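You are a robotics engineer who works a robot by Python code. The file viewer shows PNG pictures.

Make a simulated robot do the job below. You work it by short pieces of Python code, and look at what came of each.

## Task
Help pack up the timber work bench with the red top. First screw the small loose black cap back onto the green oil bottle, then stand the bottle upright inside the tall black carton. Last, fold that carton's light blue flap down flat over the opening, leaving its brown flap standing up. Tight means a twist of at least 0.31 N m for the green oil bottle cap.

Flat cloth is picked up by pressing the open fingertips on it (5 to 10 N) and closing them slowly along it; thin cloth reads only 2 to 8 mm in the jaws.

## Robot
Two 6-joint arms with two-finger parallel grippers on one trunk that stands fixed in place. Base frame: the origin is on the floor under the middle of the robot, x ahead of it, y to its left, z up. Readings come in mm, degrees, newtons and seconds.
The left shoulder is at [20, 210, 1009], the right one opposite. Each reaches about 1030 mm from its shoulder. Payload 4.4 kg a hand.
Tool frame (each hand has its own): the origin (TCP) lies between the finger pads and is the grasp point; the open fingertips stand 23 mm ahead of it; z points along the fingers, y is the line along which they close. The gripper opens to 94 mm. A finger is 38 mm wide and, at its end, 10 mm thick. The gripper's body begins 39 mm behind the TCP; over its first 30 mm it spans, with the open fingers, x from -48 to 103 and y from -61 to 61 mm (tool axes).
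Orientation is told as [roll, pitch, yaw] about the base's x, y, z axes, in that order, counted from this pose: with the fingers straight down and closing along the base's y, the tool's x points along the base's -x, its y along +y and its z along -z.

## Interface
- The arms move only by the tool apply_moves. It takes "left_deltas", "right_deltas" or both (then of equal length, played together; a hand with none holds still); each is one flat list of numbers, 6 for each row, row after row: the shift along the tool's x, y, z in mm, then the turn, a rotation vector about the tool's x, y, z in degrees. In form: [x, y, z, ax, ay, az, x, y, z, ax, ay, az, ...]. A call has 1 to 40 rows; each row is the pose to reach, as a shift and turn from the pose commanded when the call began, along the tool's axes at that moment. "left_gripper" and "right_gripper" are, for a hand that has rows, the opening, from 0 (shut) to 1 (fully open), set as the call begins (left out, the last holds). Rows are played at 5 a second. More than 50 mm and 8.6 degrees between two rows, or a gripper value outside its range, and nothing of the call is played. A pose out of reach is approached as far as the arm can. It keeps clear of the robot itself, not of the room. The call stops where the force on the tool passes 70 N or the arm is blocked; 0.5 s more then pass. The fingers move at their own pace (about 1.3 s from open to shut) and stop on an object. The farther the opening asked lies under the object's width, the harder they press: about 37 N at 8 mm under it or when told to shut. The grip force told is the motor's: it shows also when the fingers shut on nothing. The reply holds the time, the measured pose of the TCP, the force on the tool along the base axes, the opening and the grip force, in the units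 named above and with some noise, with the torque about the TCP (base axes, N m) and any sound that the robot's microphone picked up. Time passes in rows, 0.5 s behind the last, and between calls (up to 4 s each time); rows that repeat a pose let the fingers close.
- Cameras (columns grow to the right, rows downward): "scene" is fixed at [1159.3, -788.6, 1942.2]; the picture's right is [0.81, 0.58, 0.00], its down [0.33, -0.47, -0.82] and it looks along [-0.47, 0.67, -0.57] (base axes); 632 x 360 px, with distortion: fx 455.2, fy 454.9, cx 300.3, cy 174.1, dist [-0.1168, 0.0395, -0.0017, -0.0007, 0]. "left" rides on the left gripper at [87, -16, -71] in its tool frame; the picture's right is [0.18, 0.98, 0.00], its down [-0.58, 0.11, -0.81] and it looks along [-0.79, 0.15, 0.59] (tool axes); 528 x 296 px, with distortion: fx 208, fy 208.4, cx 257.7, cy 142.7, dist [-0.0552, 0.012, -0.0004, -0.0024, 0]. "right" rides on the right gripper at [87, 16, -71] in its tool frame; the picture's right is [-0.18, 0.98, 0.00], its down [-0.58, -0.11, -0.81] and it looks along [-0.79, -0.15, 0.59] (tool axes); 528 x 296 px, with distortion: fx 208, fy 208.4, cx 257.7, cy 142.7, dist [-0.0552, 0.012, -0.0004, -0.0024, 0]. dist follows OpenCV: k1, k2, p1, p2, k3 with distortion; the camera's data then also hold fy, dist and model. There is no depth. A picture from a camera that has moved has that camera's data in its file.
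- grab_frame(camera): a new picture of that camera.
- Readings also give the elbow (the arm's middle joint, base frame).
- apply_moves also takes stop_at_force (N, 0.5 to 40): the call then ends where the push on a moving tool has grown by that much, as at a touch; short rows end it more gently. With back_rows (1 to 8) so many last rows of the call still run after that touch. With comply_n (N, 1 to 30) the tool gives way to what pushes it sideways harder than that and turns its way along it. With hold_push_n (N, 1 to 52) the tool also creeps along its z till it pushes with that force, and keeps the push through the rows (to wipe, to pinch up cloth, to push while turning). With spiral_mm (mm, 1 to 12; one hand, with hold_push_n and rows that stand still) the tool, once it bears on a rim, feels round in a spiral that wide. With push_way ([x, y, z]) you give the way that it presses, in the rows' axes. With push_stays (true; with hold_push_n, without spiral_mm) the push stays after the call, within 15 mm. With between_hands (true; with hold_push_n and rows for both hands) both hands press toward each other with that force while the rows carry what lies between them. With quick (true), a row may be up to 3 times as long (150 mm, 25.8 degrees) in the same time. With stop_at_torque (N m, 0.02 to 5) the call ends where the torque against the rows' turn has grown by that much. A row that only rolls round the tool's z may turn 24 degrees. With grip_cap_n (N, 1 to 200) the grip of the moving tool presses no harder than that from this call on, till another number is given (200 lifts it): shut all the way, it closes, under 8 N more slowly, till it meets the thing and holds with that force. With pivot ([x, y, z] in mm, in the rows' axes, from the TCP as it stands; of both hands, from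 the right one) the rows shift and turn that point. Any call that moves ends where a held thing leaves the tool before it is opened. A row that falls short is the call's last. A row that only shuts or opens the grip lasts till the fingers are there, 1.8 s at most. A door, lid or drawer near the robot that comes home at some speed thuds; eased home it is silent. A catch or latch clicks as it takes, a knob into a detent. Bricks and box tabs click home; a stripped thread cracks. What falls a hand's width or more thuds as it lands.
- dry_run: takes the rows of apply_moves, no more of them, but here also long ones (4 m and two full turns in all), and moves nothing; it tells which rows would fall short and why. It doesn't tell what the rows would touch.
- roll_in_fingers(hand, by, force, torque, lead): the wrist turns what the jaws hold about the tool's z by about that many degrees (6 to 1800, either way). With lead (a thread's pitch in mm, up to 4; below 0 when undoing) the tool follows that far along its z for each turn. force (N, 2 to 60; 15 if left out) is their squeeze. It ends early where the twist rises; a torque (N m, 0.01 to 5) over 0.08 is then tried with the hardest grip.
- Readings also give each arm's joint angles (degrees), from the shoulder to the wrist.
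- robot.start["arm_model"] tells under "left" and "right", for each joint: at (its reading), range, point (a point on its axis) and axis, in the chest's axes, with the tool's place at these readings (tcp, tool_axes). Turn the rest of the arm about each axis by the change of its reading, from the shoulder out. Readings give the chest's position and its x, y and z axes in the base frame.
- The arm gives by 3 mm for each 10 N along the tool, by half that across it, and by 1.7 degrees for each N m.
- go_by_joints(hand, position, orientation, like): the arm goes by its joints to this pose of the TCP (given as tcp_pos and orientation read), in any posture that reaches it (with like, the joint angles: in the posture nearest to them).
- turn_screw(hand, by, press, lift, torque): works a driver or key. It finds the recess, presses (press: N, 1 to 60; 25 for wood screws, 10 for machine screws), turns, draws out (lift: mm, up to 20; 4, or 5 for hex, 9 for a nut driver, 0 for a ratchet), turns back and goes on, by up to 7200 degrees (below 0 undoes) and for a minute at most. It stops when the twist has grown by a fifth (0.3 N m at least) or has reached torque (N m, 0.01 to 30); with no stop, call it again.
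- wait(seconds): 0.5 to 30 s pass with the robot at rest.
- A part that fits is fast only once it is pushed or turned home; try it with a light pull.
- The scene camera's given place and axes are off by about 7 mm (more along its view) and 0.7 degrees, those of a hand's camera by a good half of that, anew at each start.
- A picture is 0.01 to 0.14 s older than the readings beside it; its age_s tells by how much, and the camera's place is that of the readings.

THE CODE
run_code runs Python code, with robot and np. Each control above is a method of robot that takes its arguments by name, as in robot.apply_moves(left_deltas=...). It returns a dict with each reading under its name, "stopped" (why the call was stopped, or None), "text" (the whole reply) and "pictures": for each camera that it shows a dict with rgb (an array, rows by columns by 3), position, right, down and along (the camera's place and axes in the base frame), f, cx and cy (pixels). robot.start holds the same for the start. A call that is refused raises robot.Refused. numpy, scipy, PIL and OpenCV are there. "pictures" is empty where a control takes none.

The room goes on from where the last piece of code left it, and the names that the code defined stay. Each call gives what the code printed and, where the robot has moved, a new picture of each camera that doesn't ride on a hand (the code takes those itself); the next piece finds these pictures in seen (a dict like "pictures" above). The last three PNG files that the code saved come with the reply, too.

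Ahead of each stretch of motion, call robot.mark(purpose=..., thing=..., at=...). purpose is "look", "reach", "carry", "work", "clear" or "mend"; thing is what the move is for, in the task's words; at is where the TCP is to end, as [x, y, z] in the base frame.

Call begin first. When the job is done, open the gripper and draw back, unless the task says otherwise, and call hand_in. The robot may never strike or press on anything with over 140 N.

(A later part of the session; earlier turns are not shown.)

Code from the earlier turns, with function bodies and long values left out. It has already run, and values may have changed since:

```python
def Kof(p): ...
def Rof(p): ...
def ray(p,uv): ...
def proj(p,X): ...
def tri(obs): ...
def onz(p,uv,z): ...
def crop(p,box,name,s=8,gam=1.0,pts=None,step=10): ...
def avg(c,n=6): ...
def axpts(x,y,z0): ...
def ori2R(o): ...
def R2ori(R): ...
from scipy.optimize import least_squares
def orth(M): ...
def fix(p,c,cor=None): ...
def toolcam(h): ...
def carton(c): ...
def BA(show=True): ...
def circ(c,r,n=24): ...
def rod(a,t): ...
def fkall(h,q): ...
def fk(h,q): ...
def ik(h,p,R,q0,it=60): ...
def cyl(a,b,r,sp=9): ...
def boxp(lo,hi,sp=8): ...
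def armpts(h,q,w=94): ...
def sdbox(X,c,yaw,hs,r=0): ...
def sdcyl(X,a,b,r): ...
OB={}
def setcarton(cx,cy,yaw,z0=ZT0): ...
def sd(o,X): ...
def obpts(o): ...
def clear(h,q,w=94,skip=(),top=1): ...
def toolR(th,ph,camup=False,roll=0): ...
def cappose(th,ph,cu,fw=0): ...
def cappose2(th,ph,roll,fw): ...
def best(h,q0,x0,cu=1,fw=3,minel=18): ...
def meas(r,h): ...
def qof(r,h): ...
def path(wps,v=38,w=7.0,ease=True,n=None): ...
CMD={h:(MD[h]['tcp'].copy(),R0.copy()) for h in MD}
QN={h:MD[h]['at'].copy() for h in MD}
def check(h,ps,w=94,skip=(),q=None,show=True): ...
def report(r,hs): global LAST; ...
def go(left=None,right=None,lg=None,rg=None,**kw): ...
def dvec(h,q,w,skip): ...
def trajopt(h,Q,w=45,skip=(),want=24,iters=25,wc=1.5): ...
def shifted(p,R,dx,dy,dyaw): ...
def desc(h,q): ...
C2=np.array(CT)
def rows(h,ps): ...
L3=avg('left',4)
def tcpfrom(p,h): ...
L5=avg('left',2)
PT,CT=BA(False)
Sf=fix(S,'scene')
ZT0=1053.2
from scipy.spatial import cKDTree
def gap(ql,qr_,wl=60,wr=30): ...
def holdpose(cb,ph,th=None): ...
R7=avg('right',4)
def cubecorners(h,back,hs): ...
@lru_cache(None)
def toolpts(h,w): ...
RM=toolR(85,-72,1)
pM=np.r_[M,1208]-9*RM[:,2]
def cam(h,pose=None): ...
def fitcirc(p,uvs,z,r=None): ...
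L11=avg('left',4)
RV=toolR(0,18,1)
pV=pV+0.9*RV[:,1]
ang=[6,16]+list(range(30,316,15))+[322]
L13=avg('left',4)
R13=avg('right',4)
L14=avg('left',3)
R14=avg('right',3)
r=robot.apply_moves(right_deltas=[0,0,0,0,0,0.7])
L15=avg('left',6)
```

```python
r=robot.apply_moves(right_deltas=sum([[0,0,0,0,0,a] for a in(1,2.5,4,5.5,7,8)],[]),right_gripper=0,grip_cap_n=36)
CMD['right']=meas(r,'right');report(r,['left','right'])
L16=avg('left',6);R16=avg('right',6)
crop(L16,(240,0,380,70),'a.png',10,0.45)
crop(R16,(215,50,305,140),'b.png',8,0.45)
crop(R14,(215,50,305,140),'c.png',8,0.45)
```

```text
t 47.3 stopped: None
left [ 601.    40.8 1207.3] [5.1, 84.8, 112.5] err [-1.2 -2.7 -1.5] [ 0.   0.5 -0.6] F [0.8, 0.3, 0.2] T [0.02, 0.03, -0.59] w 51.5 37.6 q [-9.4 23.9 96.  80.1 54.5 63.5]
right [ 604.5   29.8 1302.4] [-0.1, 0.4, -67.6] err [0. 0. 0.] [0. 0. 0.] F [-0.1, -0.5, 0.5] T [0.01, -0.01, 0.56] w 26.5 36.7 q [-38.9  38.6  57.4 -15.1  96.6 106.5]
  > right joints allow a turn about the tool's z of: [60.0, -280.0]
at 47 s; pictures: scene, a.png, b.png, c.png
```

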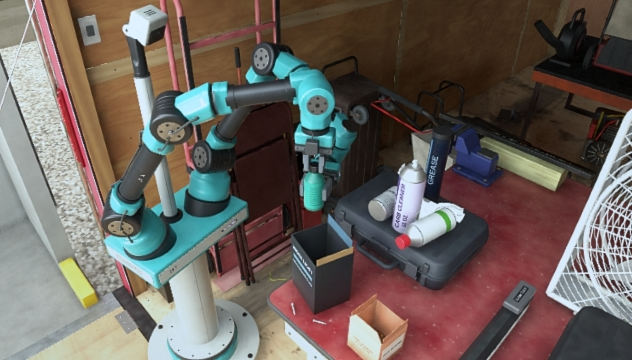

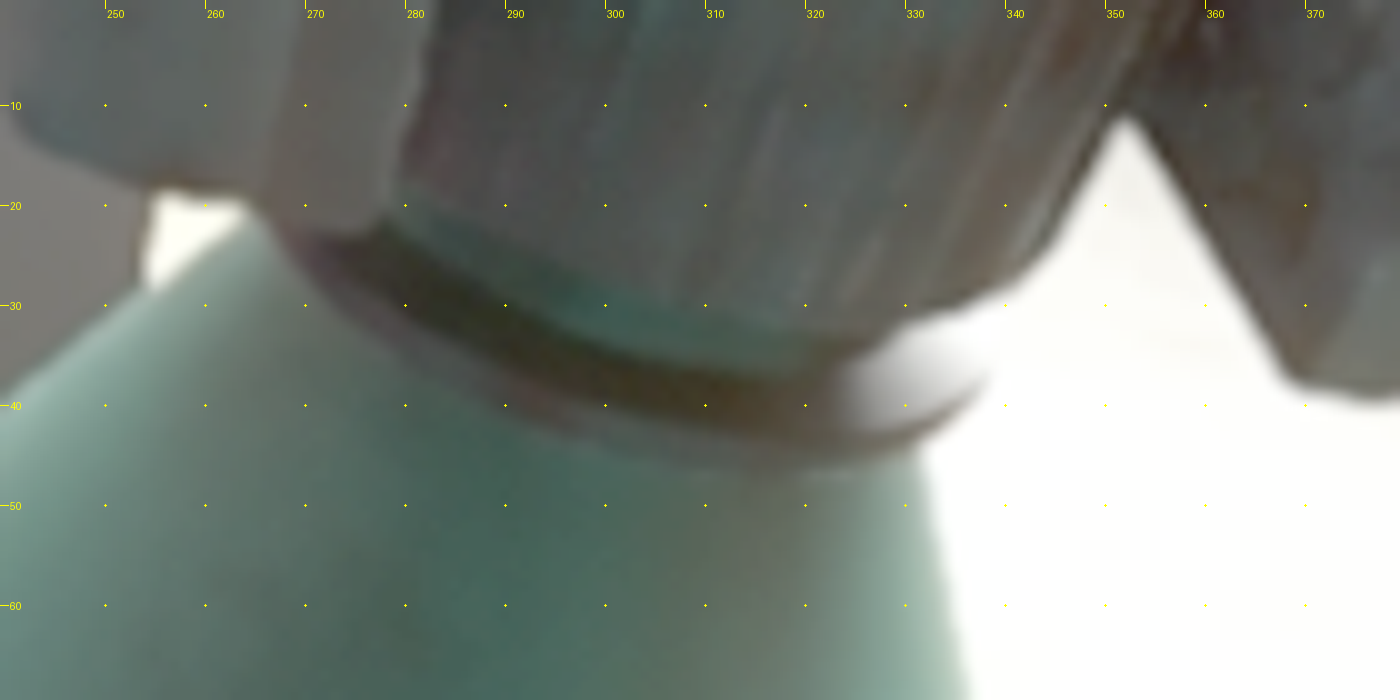

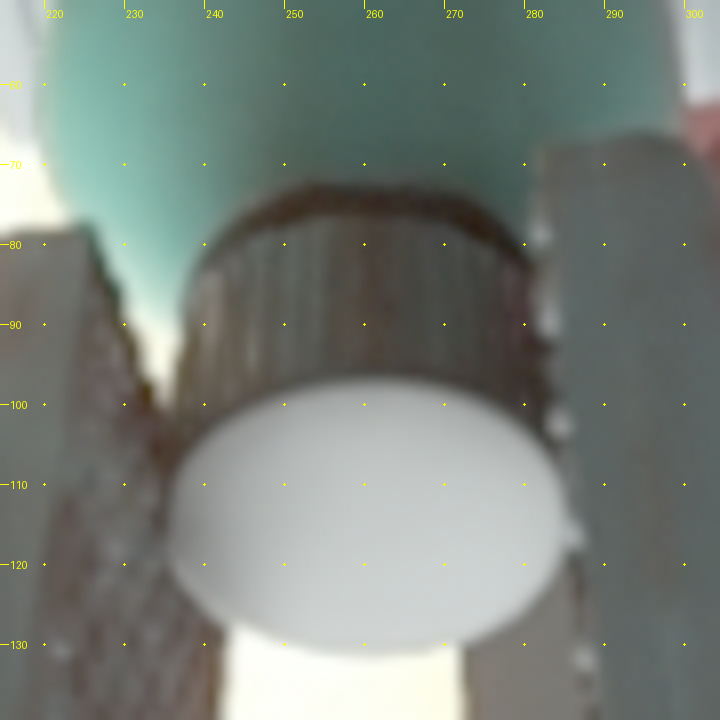

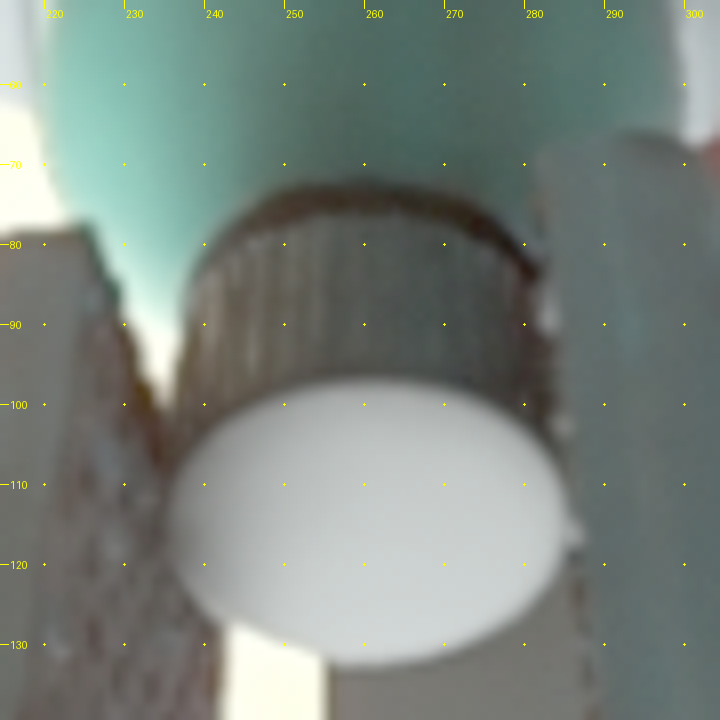

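```python
r=robot.apply_moves(right_deltas=[0,0,-1.5,0,0,-1.5, 0,0,-2.5,0,0,-2.3])
CMD['right']=meas(r,'right');report(r,['left','right'])
S17=avg('scene',6)
cobs={'tA':[(Sf,(290.8,233.6)),(fix(R7,'right'),(444.5,60.5)),(fix(L5,'left'),(10.8,94))],'tB':[(Sf,(314.4,265.9))],'bB':[(Sf,(313.8,313.2))],'bC':[(Sf,(349,299))],'bA':[(Sf,(292.2,280)),(fix(L3,'left'),(67,41.7))],
'bD':[(fix(L3,'left'),(118.5,66.5)),(fix(R7,'right'),(337,24.5))],'tD':[(fix(L5,'left'),(82.5,120)),(fix(R7,'right'),(374,1))]}
f=lambda x:np.concatenate([proj(p,carton(np.r_[x,CT[3:]])[k])[0]-uv for k in cobs for p,uv in cobs[k]])
s=least_squares(f,C2[:3],loss='soft_l1');print(s.x,s.fun.round(1));C2=np.r_[s.x,CT[3:]]
print('moved',np.linalg.norm(C2[:2]-CT[:2]),C2[2]-CT[2])
RK=rod([0,0,1],np.radians(C2[2]));cK=np.r_[C2[:2],0];KW=lambda *v:cK+RK@np.array(v,float)
setcarton(*C2[:3],z0=ZT0);del OB['carton']
for n,c,hs in(('wx0',(-57.3,0),(1.4,49.2)),('wx1',(57.3,0),(1.4,49.2)),('wy0',(0,-47.8),(58.7,1.4)),('wy1',(0,47.8),(58.7,1.4))):
    OB[n]=('b',KW(*c,ZT0+82),C2[2],[*hs,82],0)
BP=np.r_[cyl([0,0,52],[0,0,145],26.5,6),cyl([0,0,20],[0,0,52],15,6)]
def bclear(p,R):
    X=BP@R.T+p;return min((round(float(sd(o,X).min()),1),k) for k,o in OB.items() if k not in('bottle','neck'))
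def bpose(b,tilt,az,ph):
    a=np.radians(az);R=rod([np.sin(a),-np.cos(a),0],np.radians(tilt))@toolR(0,ph,1);return np.array(b)-145*R[:,2],R
PF=C2[2]+90
wp=[CMD['right'],bpose([612,-22,1190],5,-20,104),bpose([648,-88,1243],12,-15,84),bpose(KW(-32,-6,1250),16,-15,68),bpose(KW(-2,-6,1226),16,-15,PF)]
wp2=[wp[-1],bpose(KW(6,-6,1170),13,-15,PF),bpose(KW(3,-7,1115),6.5,-15,PF),bpose(KW(-4,-8,1075),0.5,-15,PF),bpose(KW(-4,-8,1066),0,-15,PF)]
pr=path(wp,v=26,w=7);pr2=path(wp2,v=20,w=5)
qq=QN['right']
for a in pr+pr2+[bpose(KW(-4,-8,1056),0,0,PF)]:
    qq,e=ik('right',*a,qq);print(a[0].round(0),qq.round(0),round(e,1),bclear(*a),clear('right',qq,27,['bottle','neck']))
print(robot.dry_run(right_deltas=rows('right',pr+pr2))['text'])
```

```text
t 48.5 stopped: None
left [ 601.2   40.1 1208.9] [5.3, 84.8, 114.0] err [-1.  -3.4  0.1] [0.  0.5 0.7] F [1.4, 0.0, 7.7] T [-0.05, 0.03, -0.17] w 51.5 37.0 q [-9.4 23.6 96.5 81.1 53.4 63. ]
right [ 605.1   30.6 1303.9] [-0.1, 0.3, -65.9] err [0. 0. 0.] [0. 0. 0.] F [-0.5, -0.7, -2.8] T [-0.03, 0.04, 0.15] w 26.5 36.4 q [-39.   38.7  57.  -15.2  97.  104.8]
  > right joints allow a turn about the tool's z of: [60.0, -270.0]
[ 740.67462125 -137.92668365  -27.05471892] [-0.1 -0.1 -0.3 -1.1 -0.2 -0.   0.1 -0.1 -0.3  0.3 -0.5 -0.4 -0.5  0.8
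  0.2 -0.7  0.2 -0.8 -2.1  0.8 -0.1 -0.7  0.7 -0.9]
moved 37.86294809852629 -15.56310383982792
[ 604.   24. 1307.] [-39.  38.  58. -16.  96. 106.] 0.0 (54.2, 'case') (122.5, 'tip', 'blue')
[ 601.    9. 1317.] [-39.  36.  60. -17.  96. 108.] 0.0 (69.3, 'case') (117.2, 'tip', 'blue')
[ 600.  -11. 1330.] [-38.  34.  61. -19.  95. 112.] 0.0 (86.8, 'wx0') (114.3, 'tip', 'blue')
[ 601.  -31. 1345.] [-38.  32.  61. -21.  95. 116.] 0.0 (72.1, 'wx0') (117.9, 'tip', 'blue')
[ 605.  -49. 1363.] [-37.  32.  59. -23.  96. 120.] 0.0 (56.1, 'wx0') (126.9, 'tip', 'blue')
[ 612.  -67. 1378.] [-36.  31.  57. -24.  96. 124.] 0.0 (43.4, 'wx0') (136.3, 'tip', 'blue')
[ 622.  -85. 1386.] [-35.  31.  56. -26.  96. 128.] 0.0 (35.5, 'wx0') (137.0, 'tip', 'blue')
[ 641. -100. 1388.] [-33.  33.  52. -27.  95. 132.] 0.0 (28.4, 'blue') (134.2, 'tip', 'blue')
[ 662. -113. 1389.] [-31.  35.  47. -28.  96. 135.] 0.0 (26.4, 'wx0') (131.6, 'tip', 'blue')
[ 682. -125. 1384.] [-30.  38.  43. -29.  96. 137.] 0.0 (23.1, 'wx0') (121.3, 'tip', 'blue')
[ 693. -130. 1371.] [-28.  38.  43. -29.  95. 139.] 0.0 (18.4, 'wy0') (108.1, 'tip', 'blue')
[ 698. -132. 1365.] [-28.  39.  44. -28.  94. 139.] 0.0 (15.6, 'wy0') (102.5, 'tip', 'blue')
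[ 699. -133. 1360.] [-28.  39.  44. -28.  94. 139.] 0.0 (14.1, 'wy0') (97.5, 'tip', 'blue')
[ 703. -134. 1346.] [-27.  38.  46. -28.  92. 140.] 0.0 (13.3, 'wy0') (85.5, 'tip', 'blue')
[ 708. -136. 1327.] [-26.  38.  49. -27.  90. 140.] 0.0 (12.3, 'wy0') (69.2, 'tip', 'blue')
[ 713. -138. 1308.] [-25.  39.  51. -26.  89. 140.] 0.0 (11.5, 'wy0') (54.6, 'tip', 'blue')
[ 717. -139. 1289.] [-24.  40.  51. -25.  90. 140.] 0.0 (10.9, 'wy0') (43.6, 'tip', 'blue')
[ 722. -141. 1269.] [-23.  41.  51. -23.  90. 139.] 0.0 (10.5, 'wy0') (31.0, 'tip', 'wy0')
[ 726. -142. 1250.] [-22.  43.  50. -22.  91. 139.] 0.0 (11.0, 'wy0') (19.5, 'tip', 'wy0')
[ 730. -143. 1231.] [-21.  44.  49. -20.  92. 138.] 0.0 (11.6, 'wy0') (18.8, 'tip', 'wy0')
[ 733. -143. 1217.] [-20.  45.  49. -19.  93. 138.] 0.0 (11.9, 'wy0') (19.2, 'fing', 'wy0')
[ 733. -143. 1211.] [-20.  45.  49. -19.  92. 138.] 0.0 (12.0, 'wy0') (19.0, 'body', 'brown')
[ 733. -143. 1201.] [-20.  45.  51. -19.  91. 138.] 0.0 (3.5, 'table') (13.2, 'body', 'brown')
every row is in reach
at 48 s; pictures: scene
```

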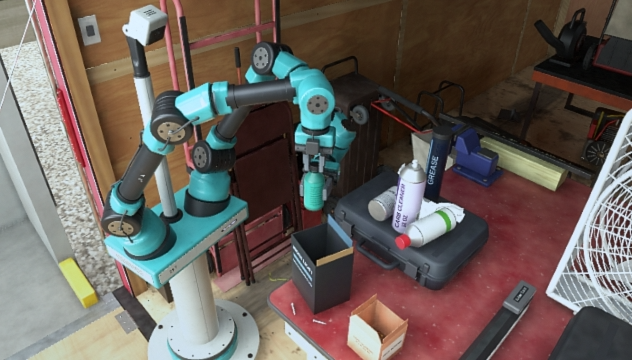

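```python
r=robot.wait(seconds=0.5);report(r,['left','right'])
L17=avg('left',4);R17=avg('right',4)
crop(L17,(240,0,380,70),'a.png',10,0.45)
crop(R17,(215,50,305,140),'b.png',8,0.45)
```

```text
t 49.0 stopped: None
left [ 601.2   40.1 1209. ] [5.2, 84.9, 113.7] err [-1.  -3.4  0.2] [-0.1  0.5  0.5] F [1.5, 0.3, 7.7] T [-0.04, 0.07, -0.16] w 51.5 36.3 q [-9.5 23.5 96.5 81.1 53.4 63. ]
right [ 605.1   30.5 1304.1] [-0.1, 0.3, -65.9] err [ 0.  -0.1  0.2] [0. 0. 0.] F [-0.6, -0.3, -3.2] T [-0.05, 0.03, 0.17] w 26.5 36.3 q [-39.   38.7  57.  -15.2  97.  104.8]
at 49 s; pictures: scene, a.png, b.png
```

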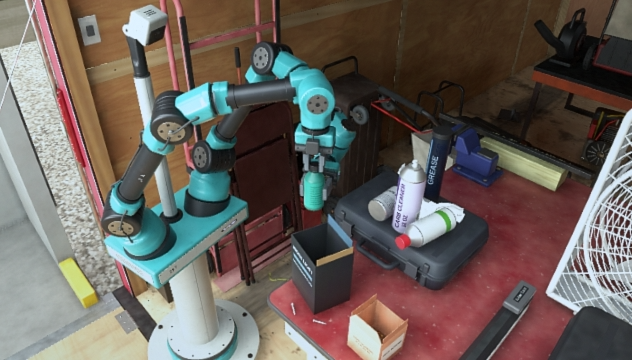

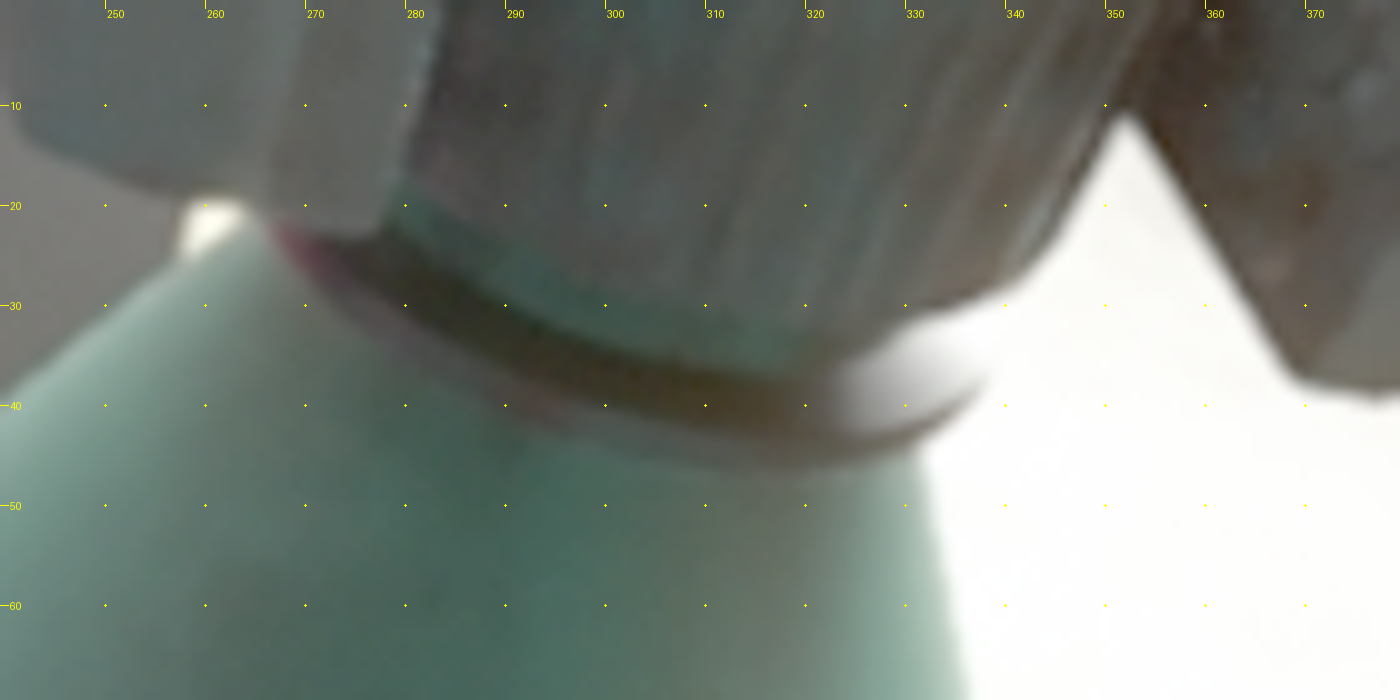

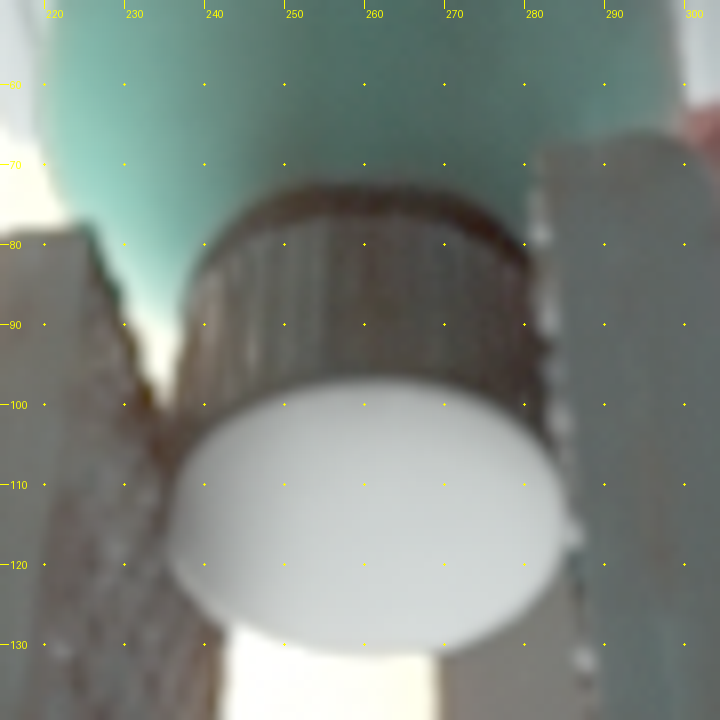

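```python
wp=[CMD['right'],bpose([620,-22,1188],5,-20,104),bpose([650,-88,1243],12,-15,84),bpose(KW(-32,-4,1250),16,-18,68),bpose(KW(-2,-3,1226),16,-20,PF)]
pr=path(wp,v=26,w=7)
pl=path([CMD['left'],(pM-45*RM[:,2]+[0,0,5],RM)],n=len(pr))
qq,ql=QN['right'],QN['left'];g=[]
for a,b in zip(pr,pl):
    qq,e=ik('right',*a,qq);ql,e2=ik('left',*b,ql);LP=cKDTree(np.concatenate([x for n,x in armpts('left',ql,90)]))
    g.append((gap(ql,qq,90,27),LP.query(BP@a[1].T+a[0])[0].min().round(1),bclear(*a)[0],clear('left',ql,90,['bottle','neck'])[0],20-e))
print(np.array(g).round(0).T);assert np.min(g)>8
robot.mark(purpose='clear',thing='green oil bottle',at=pl[-1][0].round(0).tolist())
r=go(left=[CMD['left']],lg=90);print(r['right_wrist_force'],r['right_gripper_width'])
robot.mark(purpose='carry',thing='green oil bottle',at=[733,-143,1201])
r=go(left=pl,right=pr)
R18=avg('right',4);S18=avg('scene',4);L18=avg('left',4)
pp=np.array(list(carton(C2).values()))
bb=np.array(circ([0,0,141],26.3))@CMD['right'][1].T+CMD['right'][0]
crop(R18,(100,0,420,180),'a.png',4,0.6,proj(cam('right'),np.r_[pp[:4],bb]),20)
crop(S18,(260,130,380,320),'b.png',6,0.7,proj(Sf,np.r_[pp,bb]))
```

```text
[[ 26.  37.  59.  83. 109. 137. 161. 185. 201. 211. 212. 212.]
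 [ 16.  17.  32.  54.  76. 102. 126. 150. 173. 193. 202. 205.]
 [ 53.  67.  80.  64.  50.  40.  35.  27.  26.  23.  21.  18.]
 [ 43.  44.  46.  46.  47.  47.  48.  48.  50.  50.  50.  50.]
 [ 20.  20.  20.  20.  20.  20.  20.  20.  20.  20.  20.  20.]]
t 50.8 stopped: None
left [ 601.7   38.9 1209.5] [6.4, 84.9, 115.6] err [-0.5 -4.6  0.7] [-0.1  0.6  1.2] F [0.3, -0.8, 0.4] T [0.01, -0.03, 0.01] w 89.7 0.2 q [-9.6 23.3 96.7 81.4 52.8 63. ]
  > left joints allow a turn about the tool's z of: [230.0, -110.0]
[0.2, -0.5, 0.2] 26.5
t 54.3 stopped: None
left [ 589.1   81.4 1214.2] [6.4, 84.8, 114.5] err [ 0.7 -4.8 -3.5] [-0.   0.6  0.1] F [-0.2, -0.2, 0.2] T [-0.01, -0.01, 0.01] w 89.7 0.0 q [-6.  20.6 97.9 78.3 57.1 64.5]
right [ 698.1 -126.6 1366.1] [15.9, 2.2, -117.2] err [-1.9 -0.6  0.7] [ 0.2 -0.1 -0.4] F [-0.3, 0.3, -1.5] T [0.03, 0.02, 0.03] w 26.5 36.3 q [-28.6  39.6  42.3 -29.5  95.4 139.9]
  > left joints allow a turn about the tool's z of: [230.0, -100.0]
  > right joints allow a turn about the tool's z of: [30.0, -310.0]
at 54 s; pictures: scene, a.png, b.png
```

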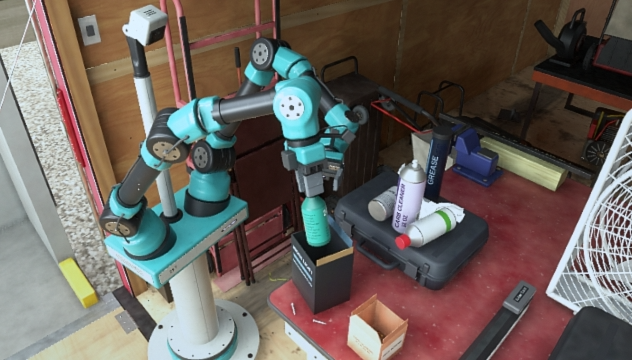

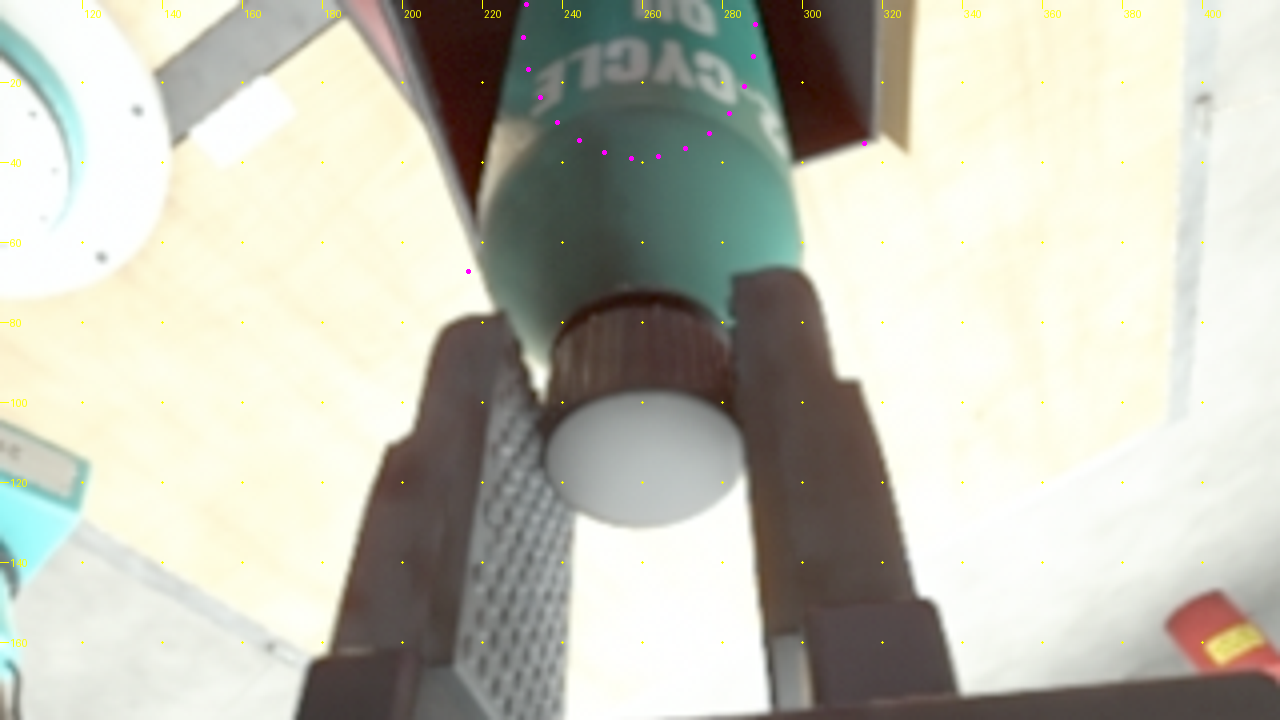

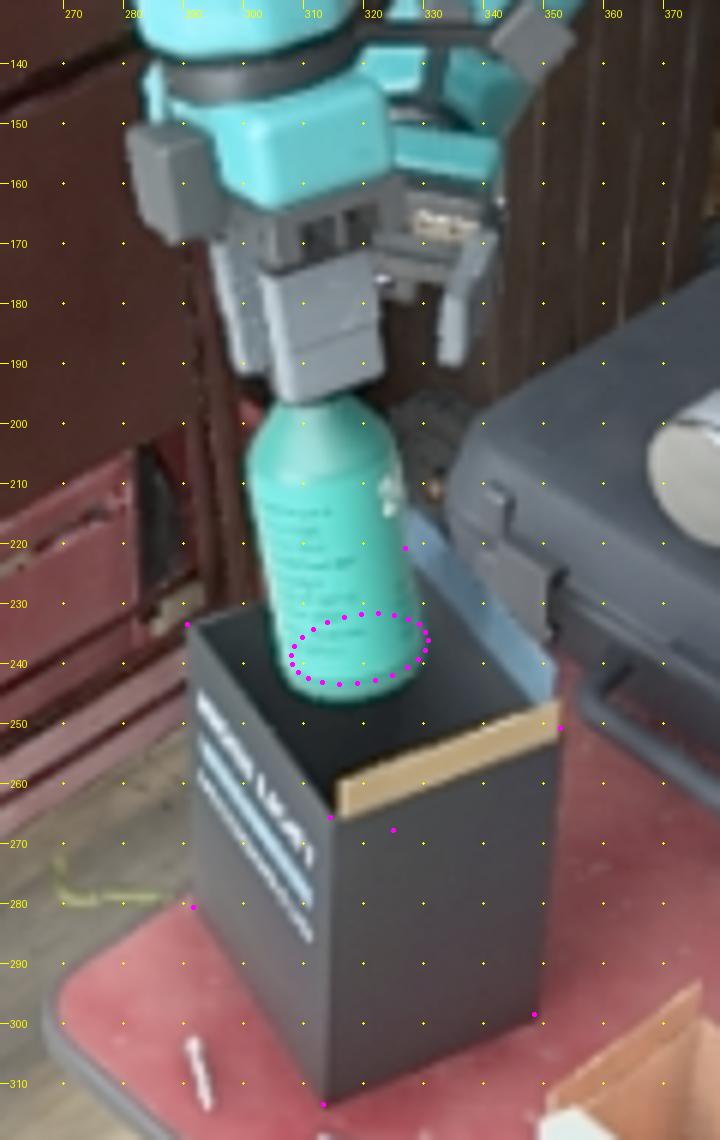

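```python
wp2=[CMD['right'],bpose(KW(6,0,1170),13,-18,PF),bpose(KW(4,-1,1115),6.5,-18,PF),bpose(KW(-2,-3,1076),0.5,-18,PF),bpose(KW(-2,-3,1067),0,-15,PF)]
pr2=path(wp2,v=20,w=5);qq=QN['right'];g=[]
for a in pr2:
    qq,e=ik('right',*a,qq);g.append((bclear(*a)[0],clear('right',qq,27,['bottle','neck'])[0]))
print(np.array(g).T);assert np.min(g)>10
r=go(right=pr2)
assert abs(r['right_wrist_force'][2]+1.5)<2.5
r=go(right=[bpose(KW(-2,-3,z),0,0,PF) for z in(1063.5,1060.5,1058,1056,1054.5,1053,1051.5,1050)],stop_at_force=3)
R19=avg('right',4);S19=avg('scene',4);L19=avg('left',4)
crop(R19,(0,0,528,200),'a.png',3,0.5,None,20)
crop(S19,(260,170,380,320),'b.png',7,0.7,proj(Sf,pp))
```

```text
[[17.5 17.8 18.2 18.2 17.7 17.3 17.2 16.9 16.9 14.5]
 [94.6 82.2 65.1 49.5 37.2 31.8 25.7 24.1 24.2 18.6]]
t 56.8 stopped: None
right [ 737.4 -140.3 1214.9] [-0.1, -0.1, -117.6] err [-0.1 -0.6  2.9] [-0.   0.1 -0.5] F [-0.7, -0.5, -2.0] T [0.02, -0.01, 0.0] w 26.5 36.8 q [-20.4  46.3  47.  -18.8  93.8 137.9]
  > right joints allow a turn about the tool's z of: [30.0, -310.0]
t 58.2 stopped: stopped in row 5 (right hand): the force on the tool changed by as much as was asked; the commanded pose now lies on the row's line, as far along as the tool got
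right [ 736.5 -141.2 1205.3] [-0.1, 0.0, -117.6] err [0. 0. 0.] [0. 0. 0.] F [-0.7, -0.6, 0.6] T [-0.01, -0.02, 0.01] w 26.5 35.9 q [-20.2  45.9  49.  -18.8  92.2 138.3]
  > right joints allow a turn about the tool's z of: [30.0, -310.0]
  > stopped in row 5 (right hand): the force on the tool changed by as much as was asked; the commanded pose now lies on the row's line, as far along as the tool got
at 58 s; pictures: scene, a.png, b.png
```

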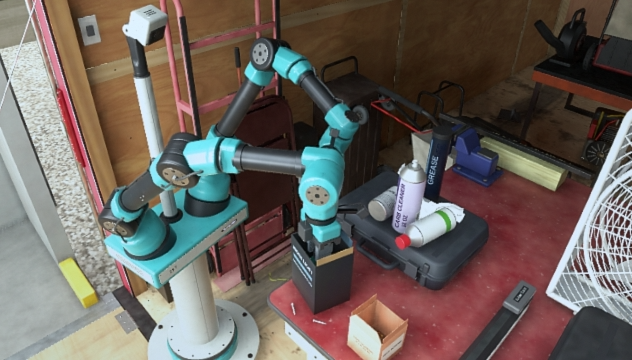

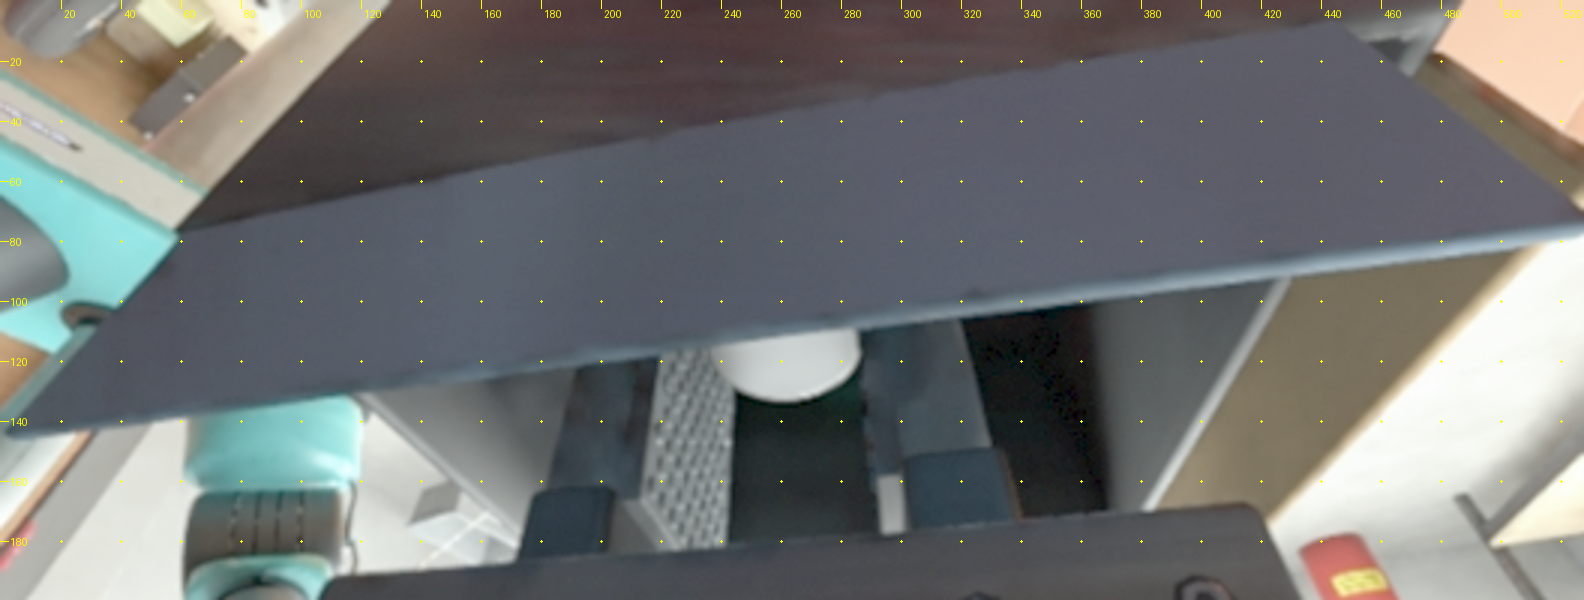

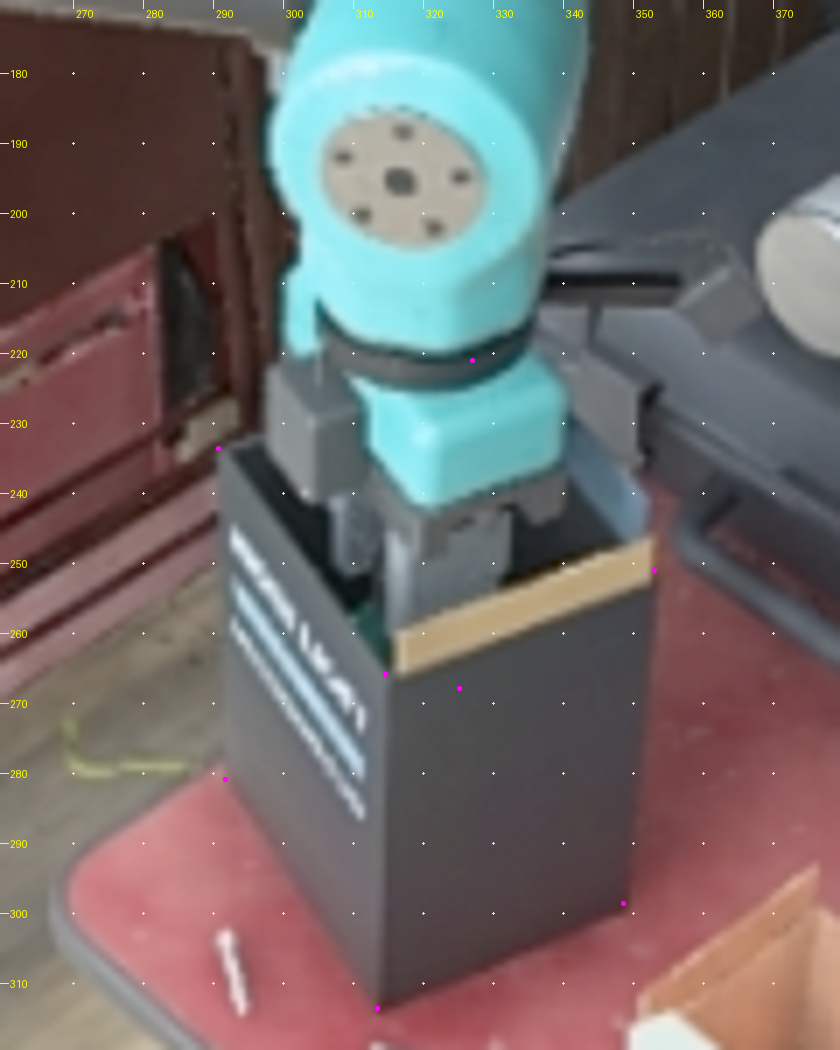

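```python
CMD['right']=(np.array([737.,-140.5,1204.]),toolR(0,PF-.3,1))
loc=lambda X:(RK.T@(np.array(X)-cK)).round(1)
c19=cam('right')
def ony(p,uv,y):
    o,d=ray(p,uv);n=RK[:,1];return loc(o+d*(y-(o-cK)@n)/(d@n))
print('hinge',[ony(c19,uv,49) for uv in[(59.5,77.5),(445,7.5)]],'top',[ony(c19,uv,49) for uv in[(2,142),(527,70)]])
RF=rod(-RK[:,1],np.radians(27))@toolR(0,PF,1);print(RK.T@RF)
FT=np.array([5,-8.5,22.3])
print('low edge',[(RF@np.array([5,s,23]))[2] for s in(-10,10)])
fpose=lambda y,z,x=-10:(KW(x,y,z)-RF@FT,RF)
up=(CMD['right'][0]+[-4,0,34],rod(-RK[:,1],np.radians(5))@CMD['right'][1])
ps=path([CMD['right'],up,(KW(-9,14,1274),rod(-RK[:,1],np.radians(19))@CMD['right'][1]),fpose(48,1251)],v=20,w=6)
qq=QN['right']
for a in ps:
    qq,e=ik('right',*a,qq);print(loc(a[0]),qq.round(0),round(e,1),clear('right',qq,42,['bottle','neck']),clear('right',qq,2,['bottle','neck'],2),gap(QN['left'],qq,90,2))
for al in range(0,121,15):
    a=fpose(48-26*np.sin(np.radians(al)),1217.5+26*np.cos(np.radians(al)));qq,e=ik('right',*a,qq);print(al,qq.round(0),round(e,1),clear('right',qq,2,['bottle','neck','blue'],2))
print(robot.dry_run(right_deltas=rows('right',ps))['text'])
```

```text
hinge [array([ -55.3,   49. , 1216.4]), array([  50.2,   49. , 1217.9])] top [array([ -55.1,   49. , 1241.1]), array([  50.3,   49. , 1241.5])]
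[[ 1.37723688e-16  8.91006524e-01  4.53990500e-01]
 [ 1.00000000e+00 -1.13181510e-16 -2.16229693e-17]
 [ 5.68135763e-17  4.53990500e-01 -8.91006524e-01]]
low edge [np.float64(-25.033055053727928), np.float64(-15.953245058936995)]
[  -3.    -4.4 1209.4] [-20.  46.  49. -19.  92. 138.] 0.0 (17.7, 'fing', 'wx0') [(17.9, 'body', 'brown'), (22.9, 'fing', 'wy0')] 162.6
[  -4.8   -5.3 1222.5] [-21.  45.  50. -21.  91. 139.] 0.0 (16.5, 'fing', 'wx0') [(22.0, 'tip', 'wy0'), (22.6, 'fing', 'wy0')] 167.0
[  -5.7   -5.6 1240.9] [-22.  43.  50. -23.  90. 139.] 0.0 (21.5, 'tip', 'wx0') [(21.8, 'tip', 'wy0'), (31.1, 'fing', 'wy0')] 172.7
[-6.6000e+00 -5.0000e-01  1.2588e+03] [-24.  42.  52. -27.  87. 141.] 0.0 (26.7, 'tip', 'wx0') [(28.9, 'tip', 'blue'), (31.2, 'fing', 'blue')] 171.6
[  -8.3    9.7 1272.4] [-25.  41.  54. -32.  83. 143.] 0.0 (18.6, 'tip', 'blue') [(19.0, 'tip', 'blue'), (30.3, 'fing', 'blue')] 164.9
[ -10.4   24.4 1274.5] [-27.  40.  58. -36.  78. 147.] 0.0 (4.0, 'tip', 'blue') [(6.3, 'tip', 'blue'), (24.9, 'fing', 'blue')] 146.4
[ -11.9   37.6 1274.7] [-28.  41.  59. -40.  76. 149.] 0.0 (-0.5, 'tip', 'blue') [(5.0, 'tip', 'blue'), (24.0, 'fing', 'blue')] 130.2
[ -12.6   43.  1274.7] [-28.  41.  60. -41.  75. 150.] 0.0 (0.7, 'tip', 'blue') [(5.1, 'tip', 'blue'), (23.7, 'fing', 'blue')] 123.8
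0 [-28.  40.  61. -41.  74. 151.] 0.0 [(24.5, 'tip', 'wy1'), (43.2, 'fing', 'wy1')]
15 [-27.  40.  63. -41.  73. 151.] 0.0 [(23.7, 'tip', 'wy1'), (42.3, 'fing', 'wy1')]
30 [-27.  39.  65. -41.  72. 151.] 0.0 [(21.1, 'tip', 'wy1'), (39.7, 'fing', 'wy1')]
45 [-27.  38.  67. -42.  71. 152.] 0.0 [(17.2, 'tip', 'wy1'), (35.7, 'fing', 'wy1')]
60 [-26.  37.  68. -42.  70. 152.] 0.0 [(13.5, 'tip', 'wy1'), (31.0, 'fing', 'wy1')]
75 [-26.  37.  70. -42.  69. 153.] 0.0 [(10.9, 'tip', 'wy1'), (25.8, 'fing', 'wy1')]
90 [-26.  37.  71. -42.  68. 153.] 0.0 [(10.4, 'tip', 'wy1'), (20.1, 'fing', 'wy1')]
105 [-26.  37.  72. -43.  67. 154.] 0.0 [(9.5, 'tip', 'wy1'), (14.2, 'fing', 'wy1')]
120 [-26.  37.  73. -43.  67. 155.] 0.0 [(6.9, 'tip', 'wy1'), (8.1, 'fing', 'wy1')]
every row is in reach
at 58 s; pictures: scene
```

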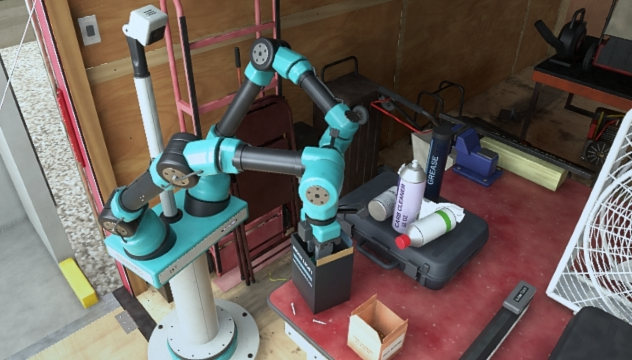

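```python
mid=(KW(-7,-2,1258),rod(-RK[:,1],np.radians(11))@CMD['right'][1])
robot.mark(purpose='clear',thing='green oil bottle',at=mid[0].round(0).tolist())
r=go(right=[CMD['right']]+path([CMD['right'],up,mid],v=22,w=6),rg=40)
R20=avg('right',4);c20=cam('right');S20=avg('scene',3)
tp=fpose(48,1251)
robot.mark(purpose='reach',thing='light blue flap',at=tp[0].round(0).tolist())
ps=path([CMD['right'],(KW(-10,18,1282),rod(-RK[:,1],np.radians(21))@toolR(0,PF,1)),tp],v=15,w=5);print(len(ps))
r=go(right=ps,rg=0,grip_cap_n=15)
R21=avg('right',4);S21=avg('scene',4);L21=avg('left',4)
fl=[KW(x,y,z) for x in(-55,51) for y,z in((48,1242.5),(49,1217))]
crop(R20,(60,0,460,190),'a.png',3,0.5,None,20)
crop(R21,(60,0,460,190),'b.png',4,0.55,proj(cam('right'),fl),20)
crop(S21,(280,170,380,320),'c.png',7,0.7,proj(Sf,np.r_[pp,fl]))
```

```text
t 60.0 stopped: None
right [ 732.9 -134.9 1258.7] [11.0, 0.0, -117.5] err [-0.6  1.6  0.7] [-0.1  0.  -0.2] F [-0.8, 0.5, -0.2] T [-0.04, 0.03, 0.01] w 40.6 0.0 q [-23.5  42.   51.8 -26.8  87.2 141. ]
  > right joints allow a turn about the tool's z of: [30.0, -310.0]
7
t 61.9 stopped: None
right [ 749.4  -94.1 1277.5] [27.2, 0.1, -117.2] err [ 0.3 -0.2  2.8] [-0.  -0.2 -0.1] F [0.2, 0.0, -0.4] T [-0.02, 0.02, -0.01] w 5.2 0.0 q [-28.1  40.9  59.3 -40.9  75.2 150.1]
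  > right joints allow a turn about the tool's z of: [20.0, -320.0]
at 62 s; pictures: scene, a.png, b.png, c.png
```

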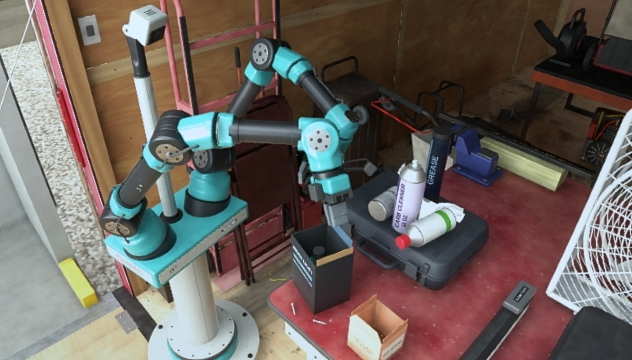

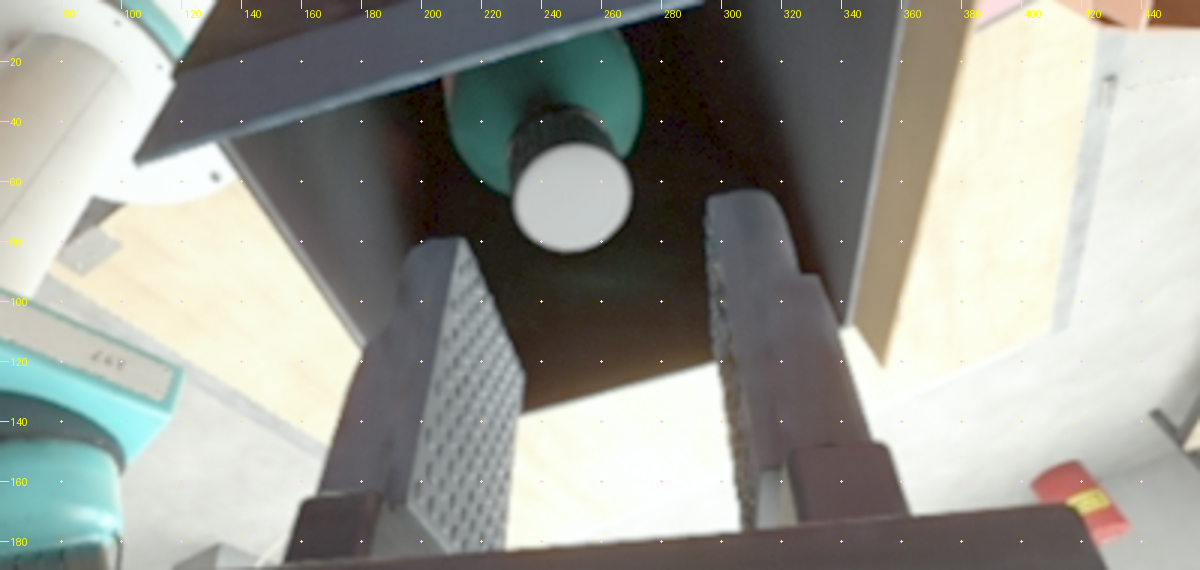

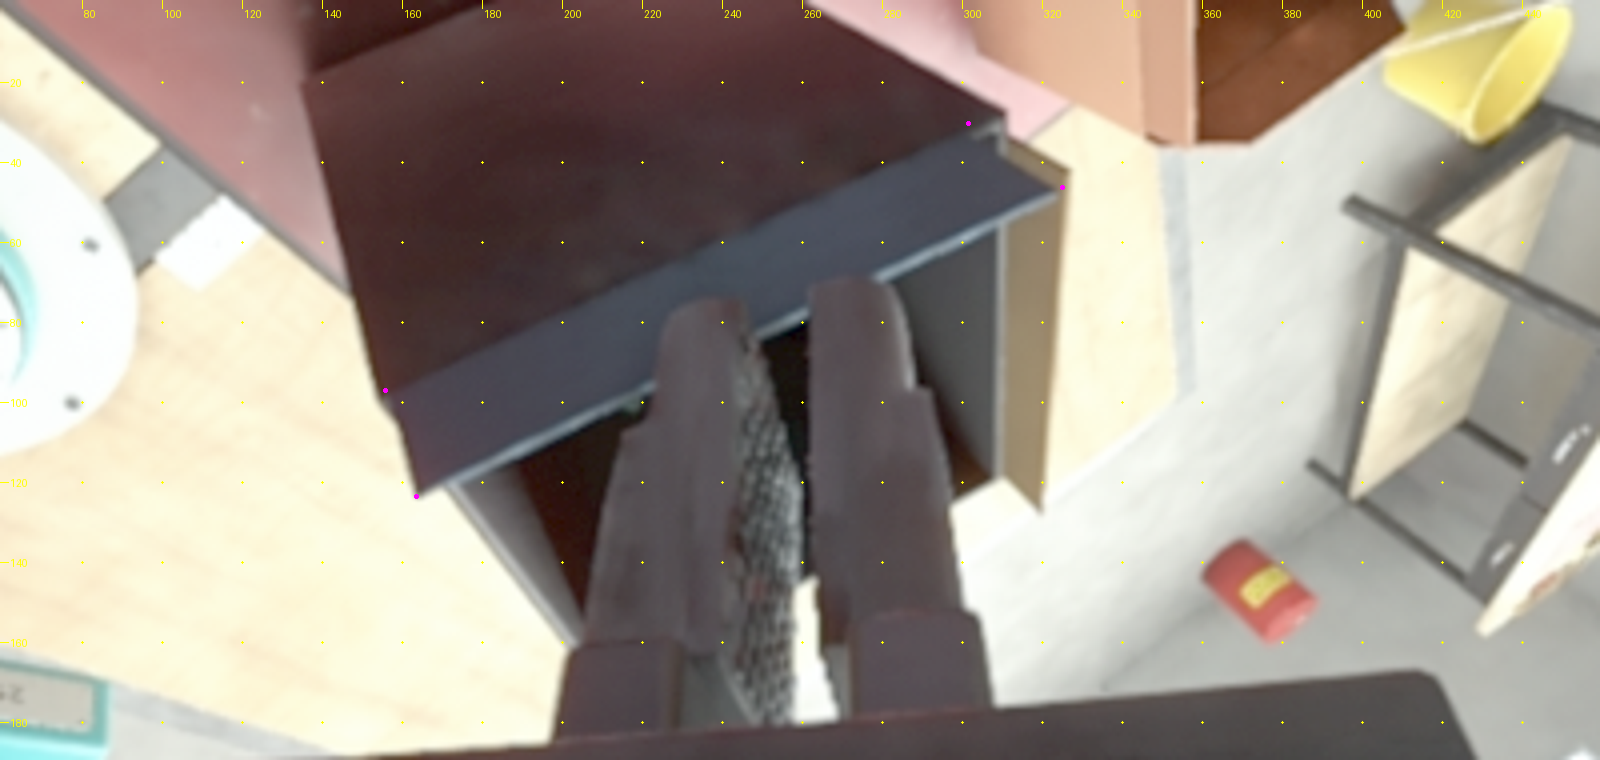

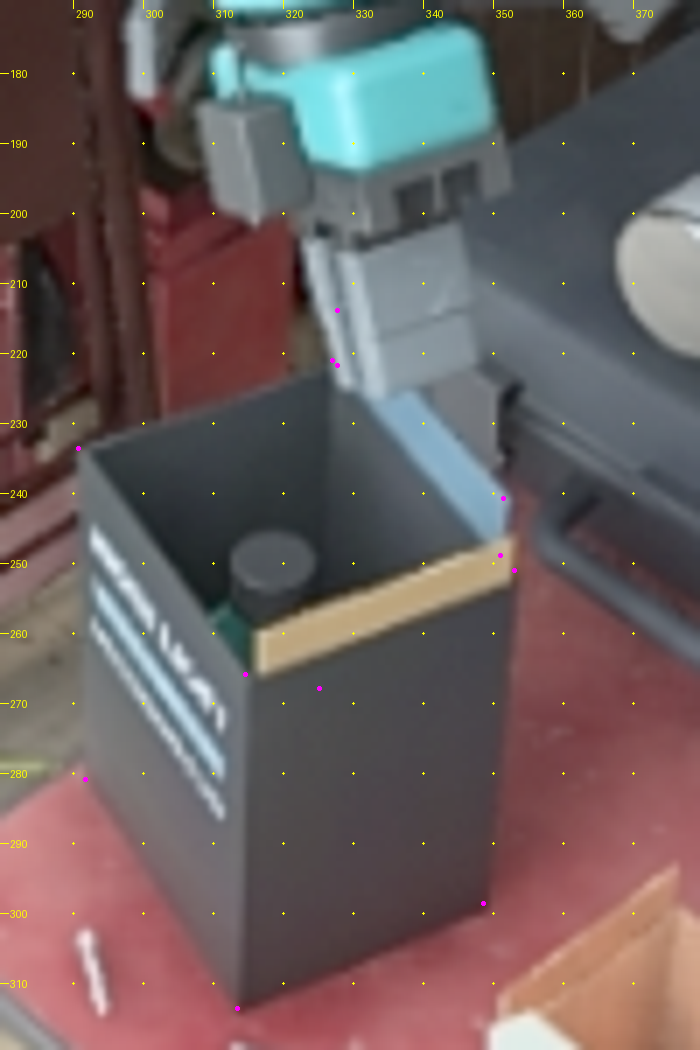

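```python
robot.mark(purpose='work',thing='light blue flap',at=fpose(22,1217)[0].round(0).tolist())
r=go(right=[fpose(48,z) for z in(1248,1245.5,1244,1242.7,1241.5,1240.3,1239,1238)],stop_at_force=2.5)
p,R=meas(r,'right');t=loc(p+R@FT);print('touch',t)
assert r['stopped'] and abs(t[2]-1243)<4
ZF=1242.7;CMD['right']=fpose(48,ZF);rr=25.3
def arc(al,pre=0): return fpose(48-rr*np.sin(np.radians(al)),ZF-rr+rr*np.cos(np.radians(al))-pre)
r=go(right=[arc(1,1.0),arc(8,1.2),arc(17,1.0),arc(27,.7),arc(37,.5),arc(47,.5)],stop_at_force=10)
R22=avg('right',4);S22=avg('scene',4)
def flap(al): return [KW(x,y,z) for x in(-55,51) for y,z in((48-rr*np.sin(np.radians(al)),ZF-rr+rr*np.cos(np.radians(al))),(48,ZF-rr))]
crop(R22,(60,0,460,190),'b.png',4,0.55,proj(cam('right'),flap(47)),20)
crop(S22,(280,190,380,320),'c.png',8,0.7,proj(Sf,np.r_[pp,flap(47)]))
```

```text
t 63.6 stopped: stopped in row 6 (right hand): the force on the tool changed by as much as was asked; the commanded pose now lies on the row's line, as far along as the tool got
right [ 749.3  -92.3 1270.3] [27.1, 0.0, -117.2] err [0. 0. 0.] [0. 0. 0.] F [-0.5, -0.4, 1.0] T [-0.01, 0.0, -0.06] w 0.0 23.2 q [-27.9  40.5  61.1 -41.1  74.  150.9]
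  > right joints allow a turn about the tool's z of: [20.0, -320.0]
  > stopped in row 6 (right hand): the force on the tool changed by as much as was asked; the commanded pose now lies on the row's line, as far along as the tool got
touch [ -10.5   49.6 1246.6]
t 65.1 stopped: None
right [ 740.5 -110.6 1261.3] [27.1, 0.0, -117.2] err [-0.1 -0.2  3.4] [-0.  -0.1 -0.1] F [-0.4, 1.2, -0.6] T [-0.03, -0.01, -0.01] w 0.0 23.4 q [-26.7  38.   66.3 -41.7  71.3 151.8]
  > right joints allow a turn about the tool's z of: [20.0, -320.0]
at 65 s; pictures: scene, b.png, c.png
```

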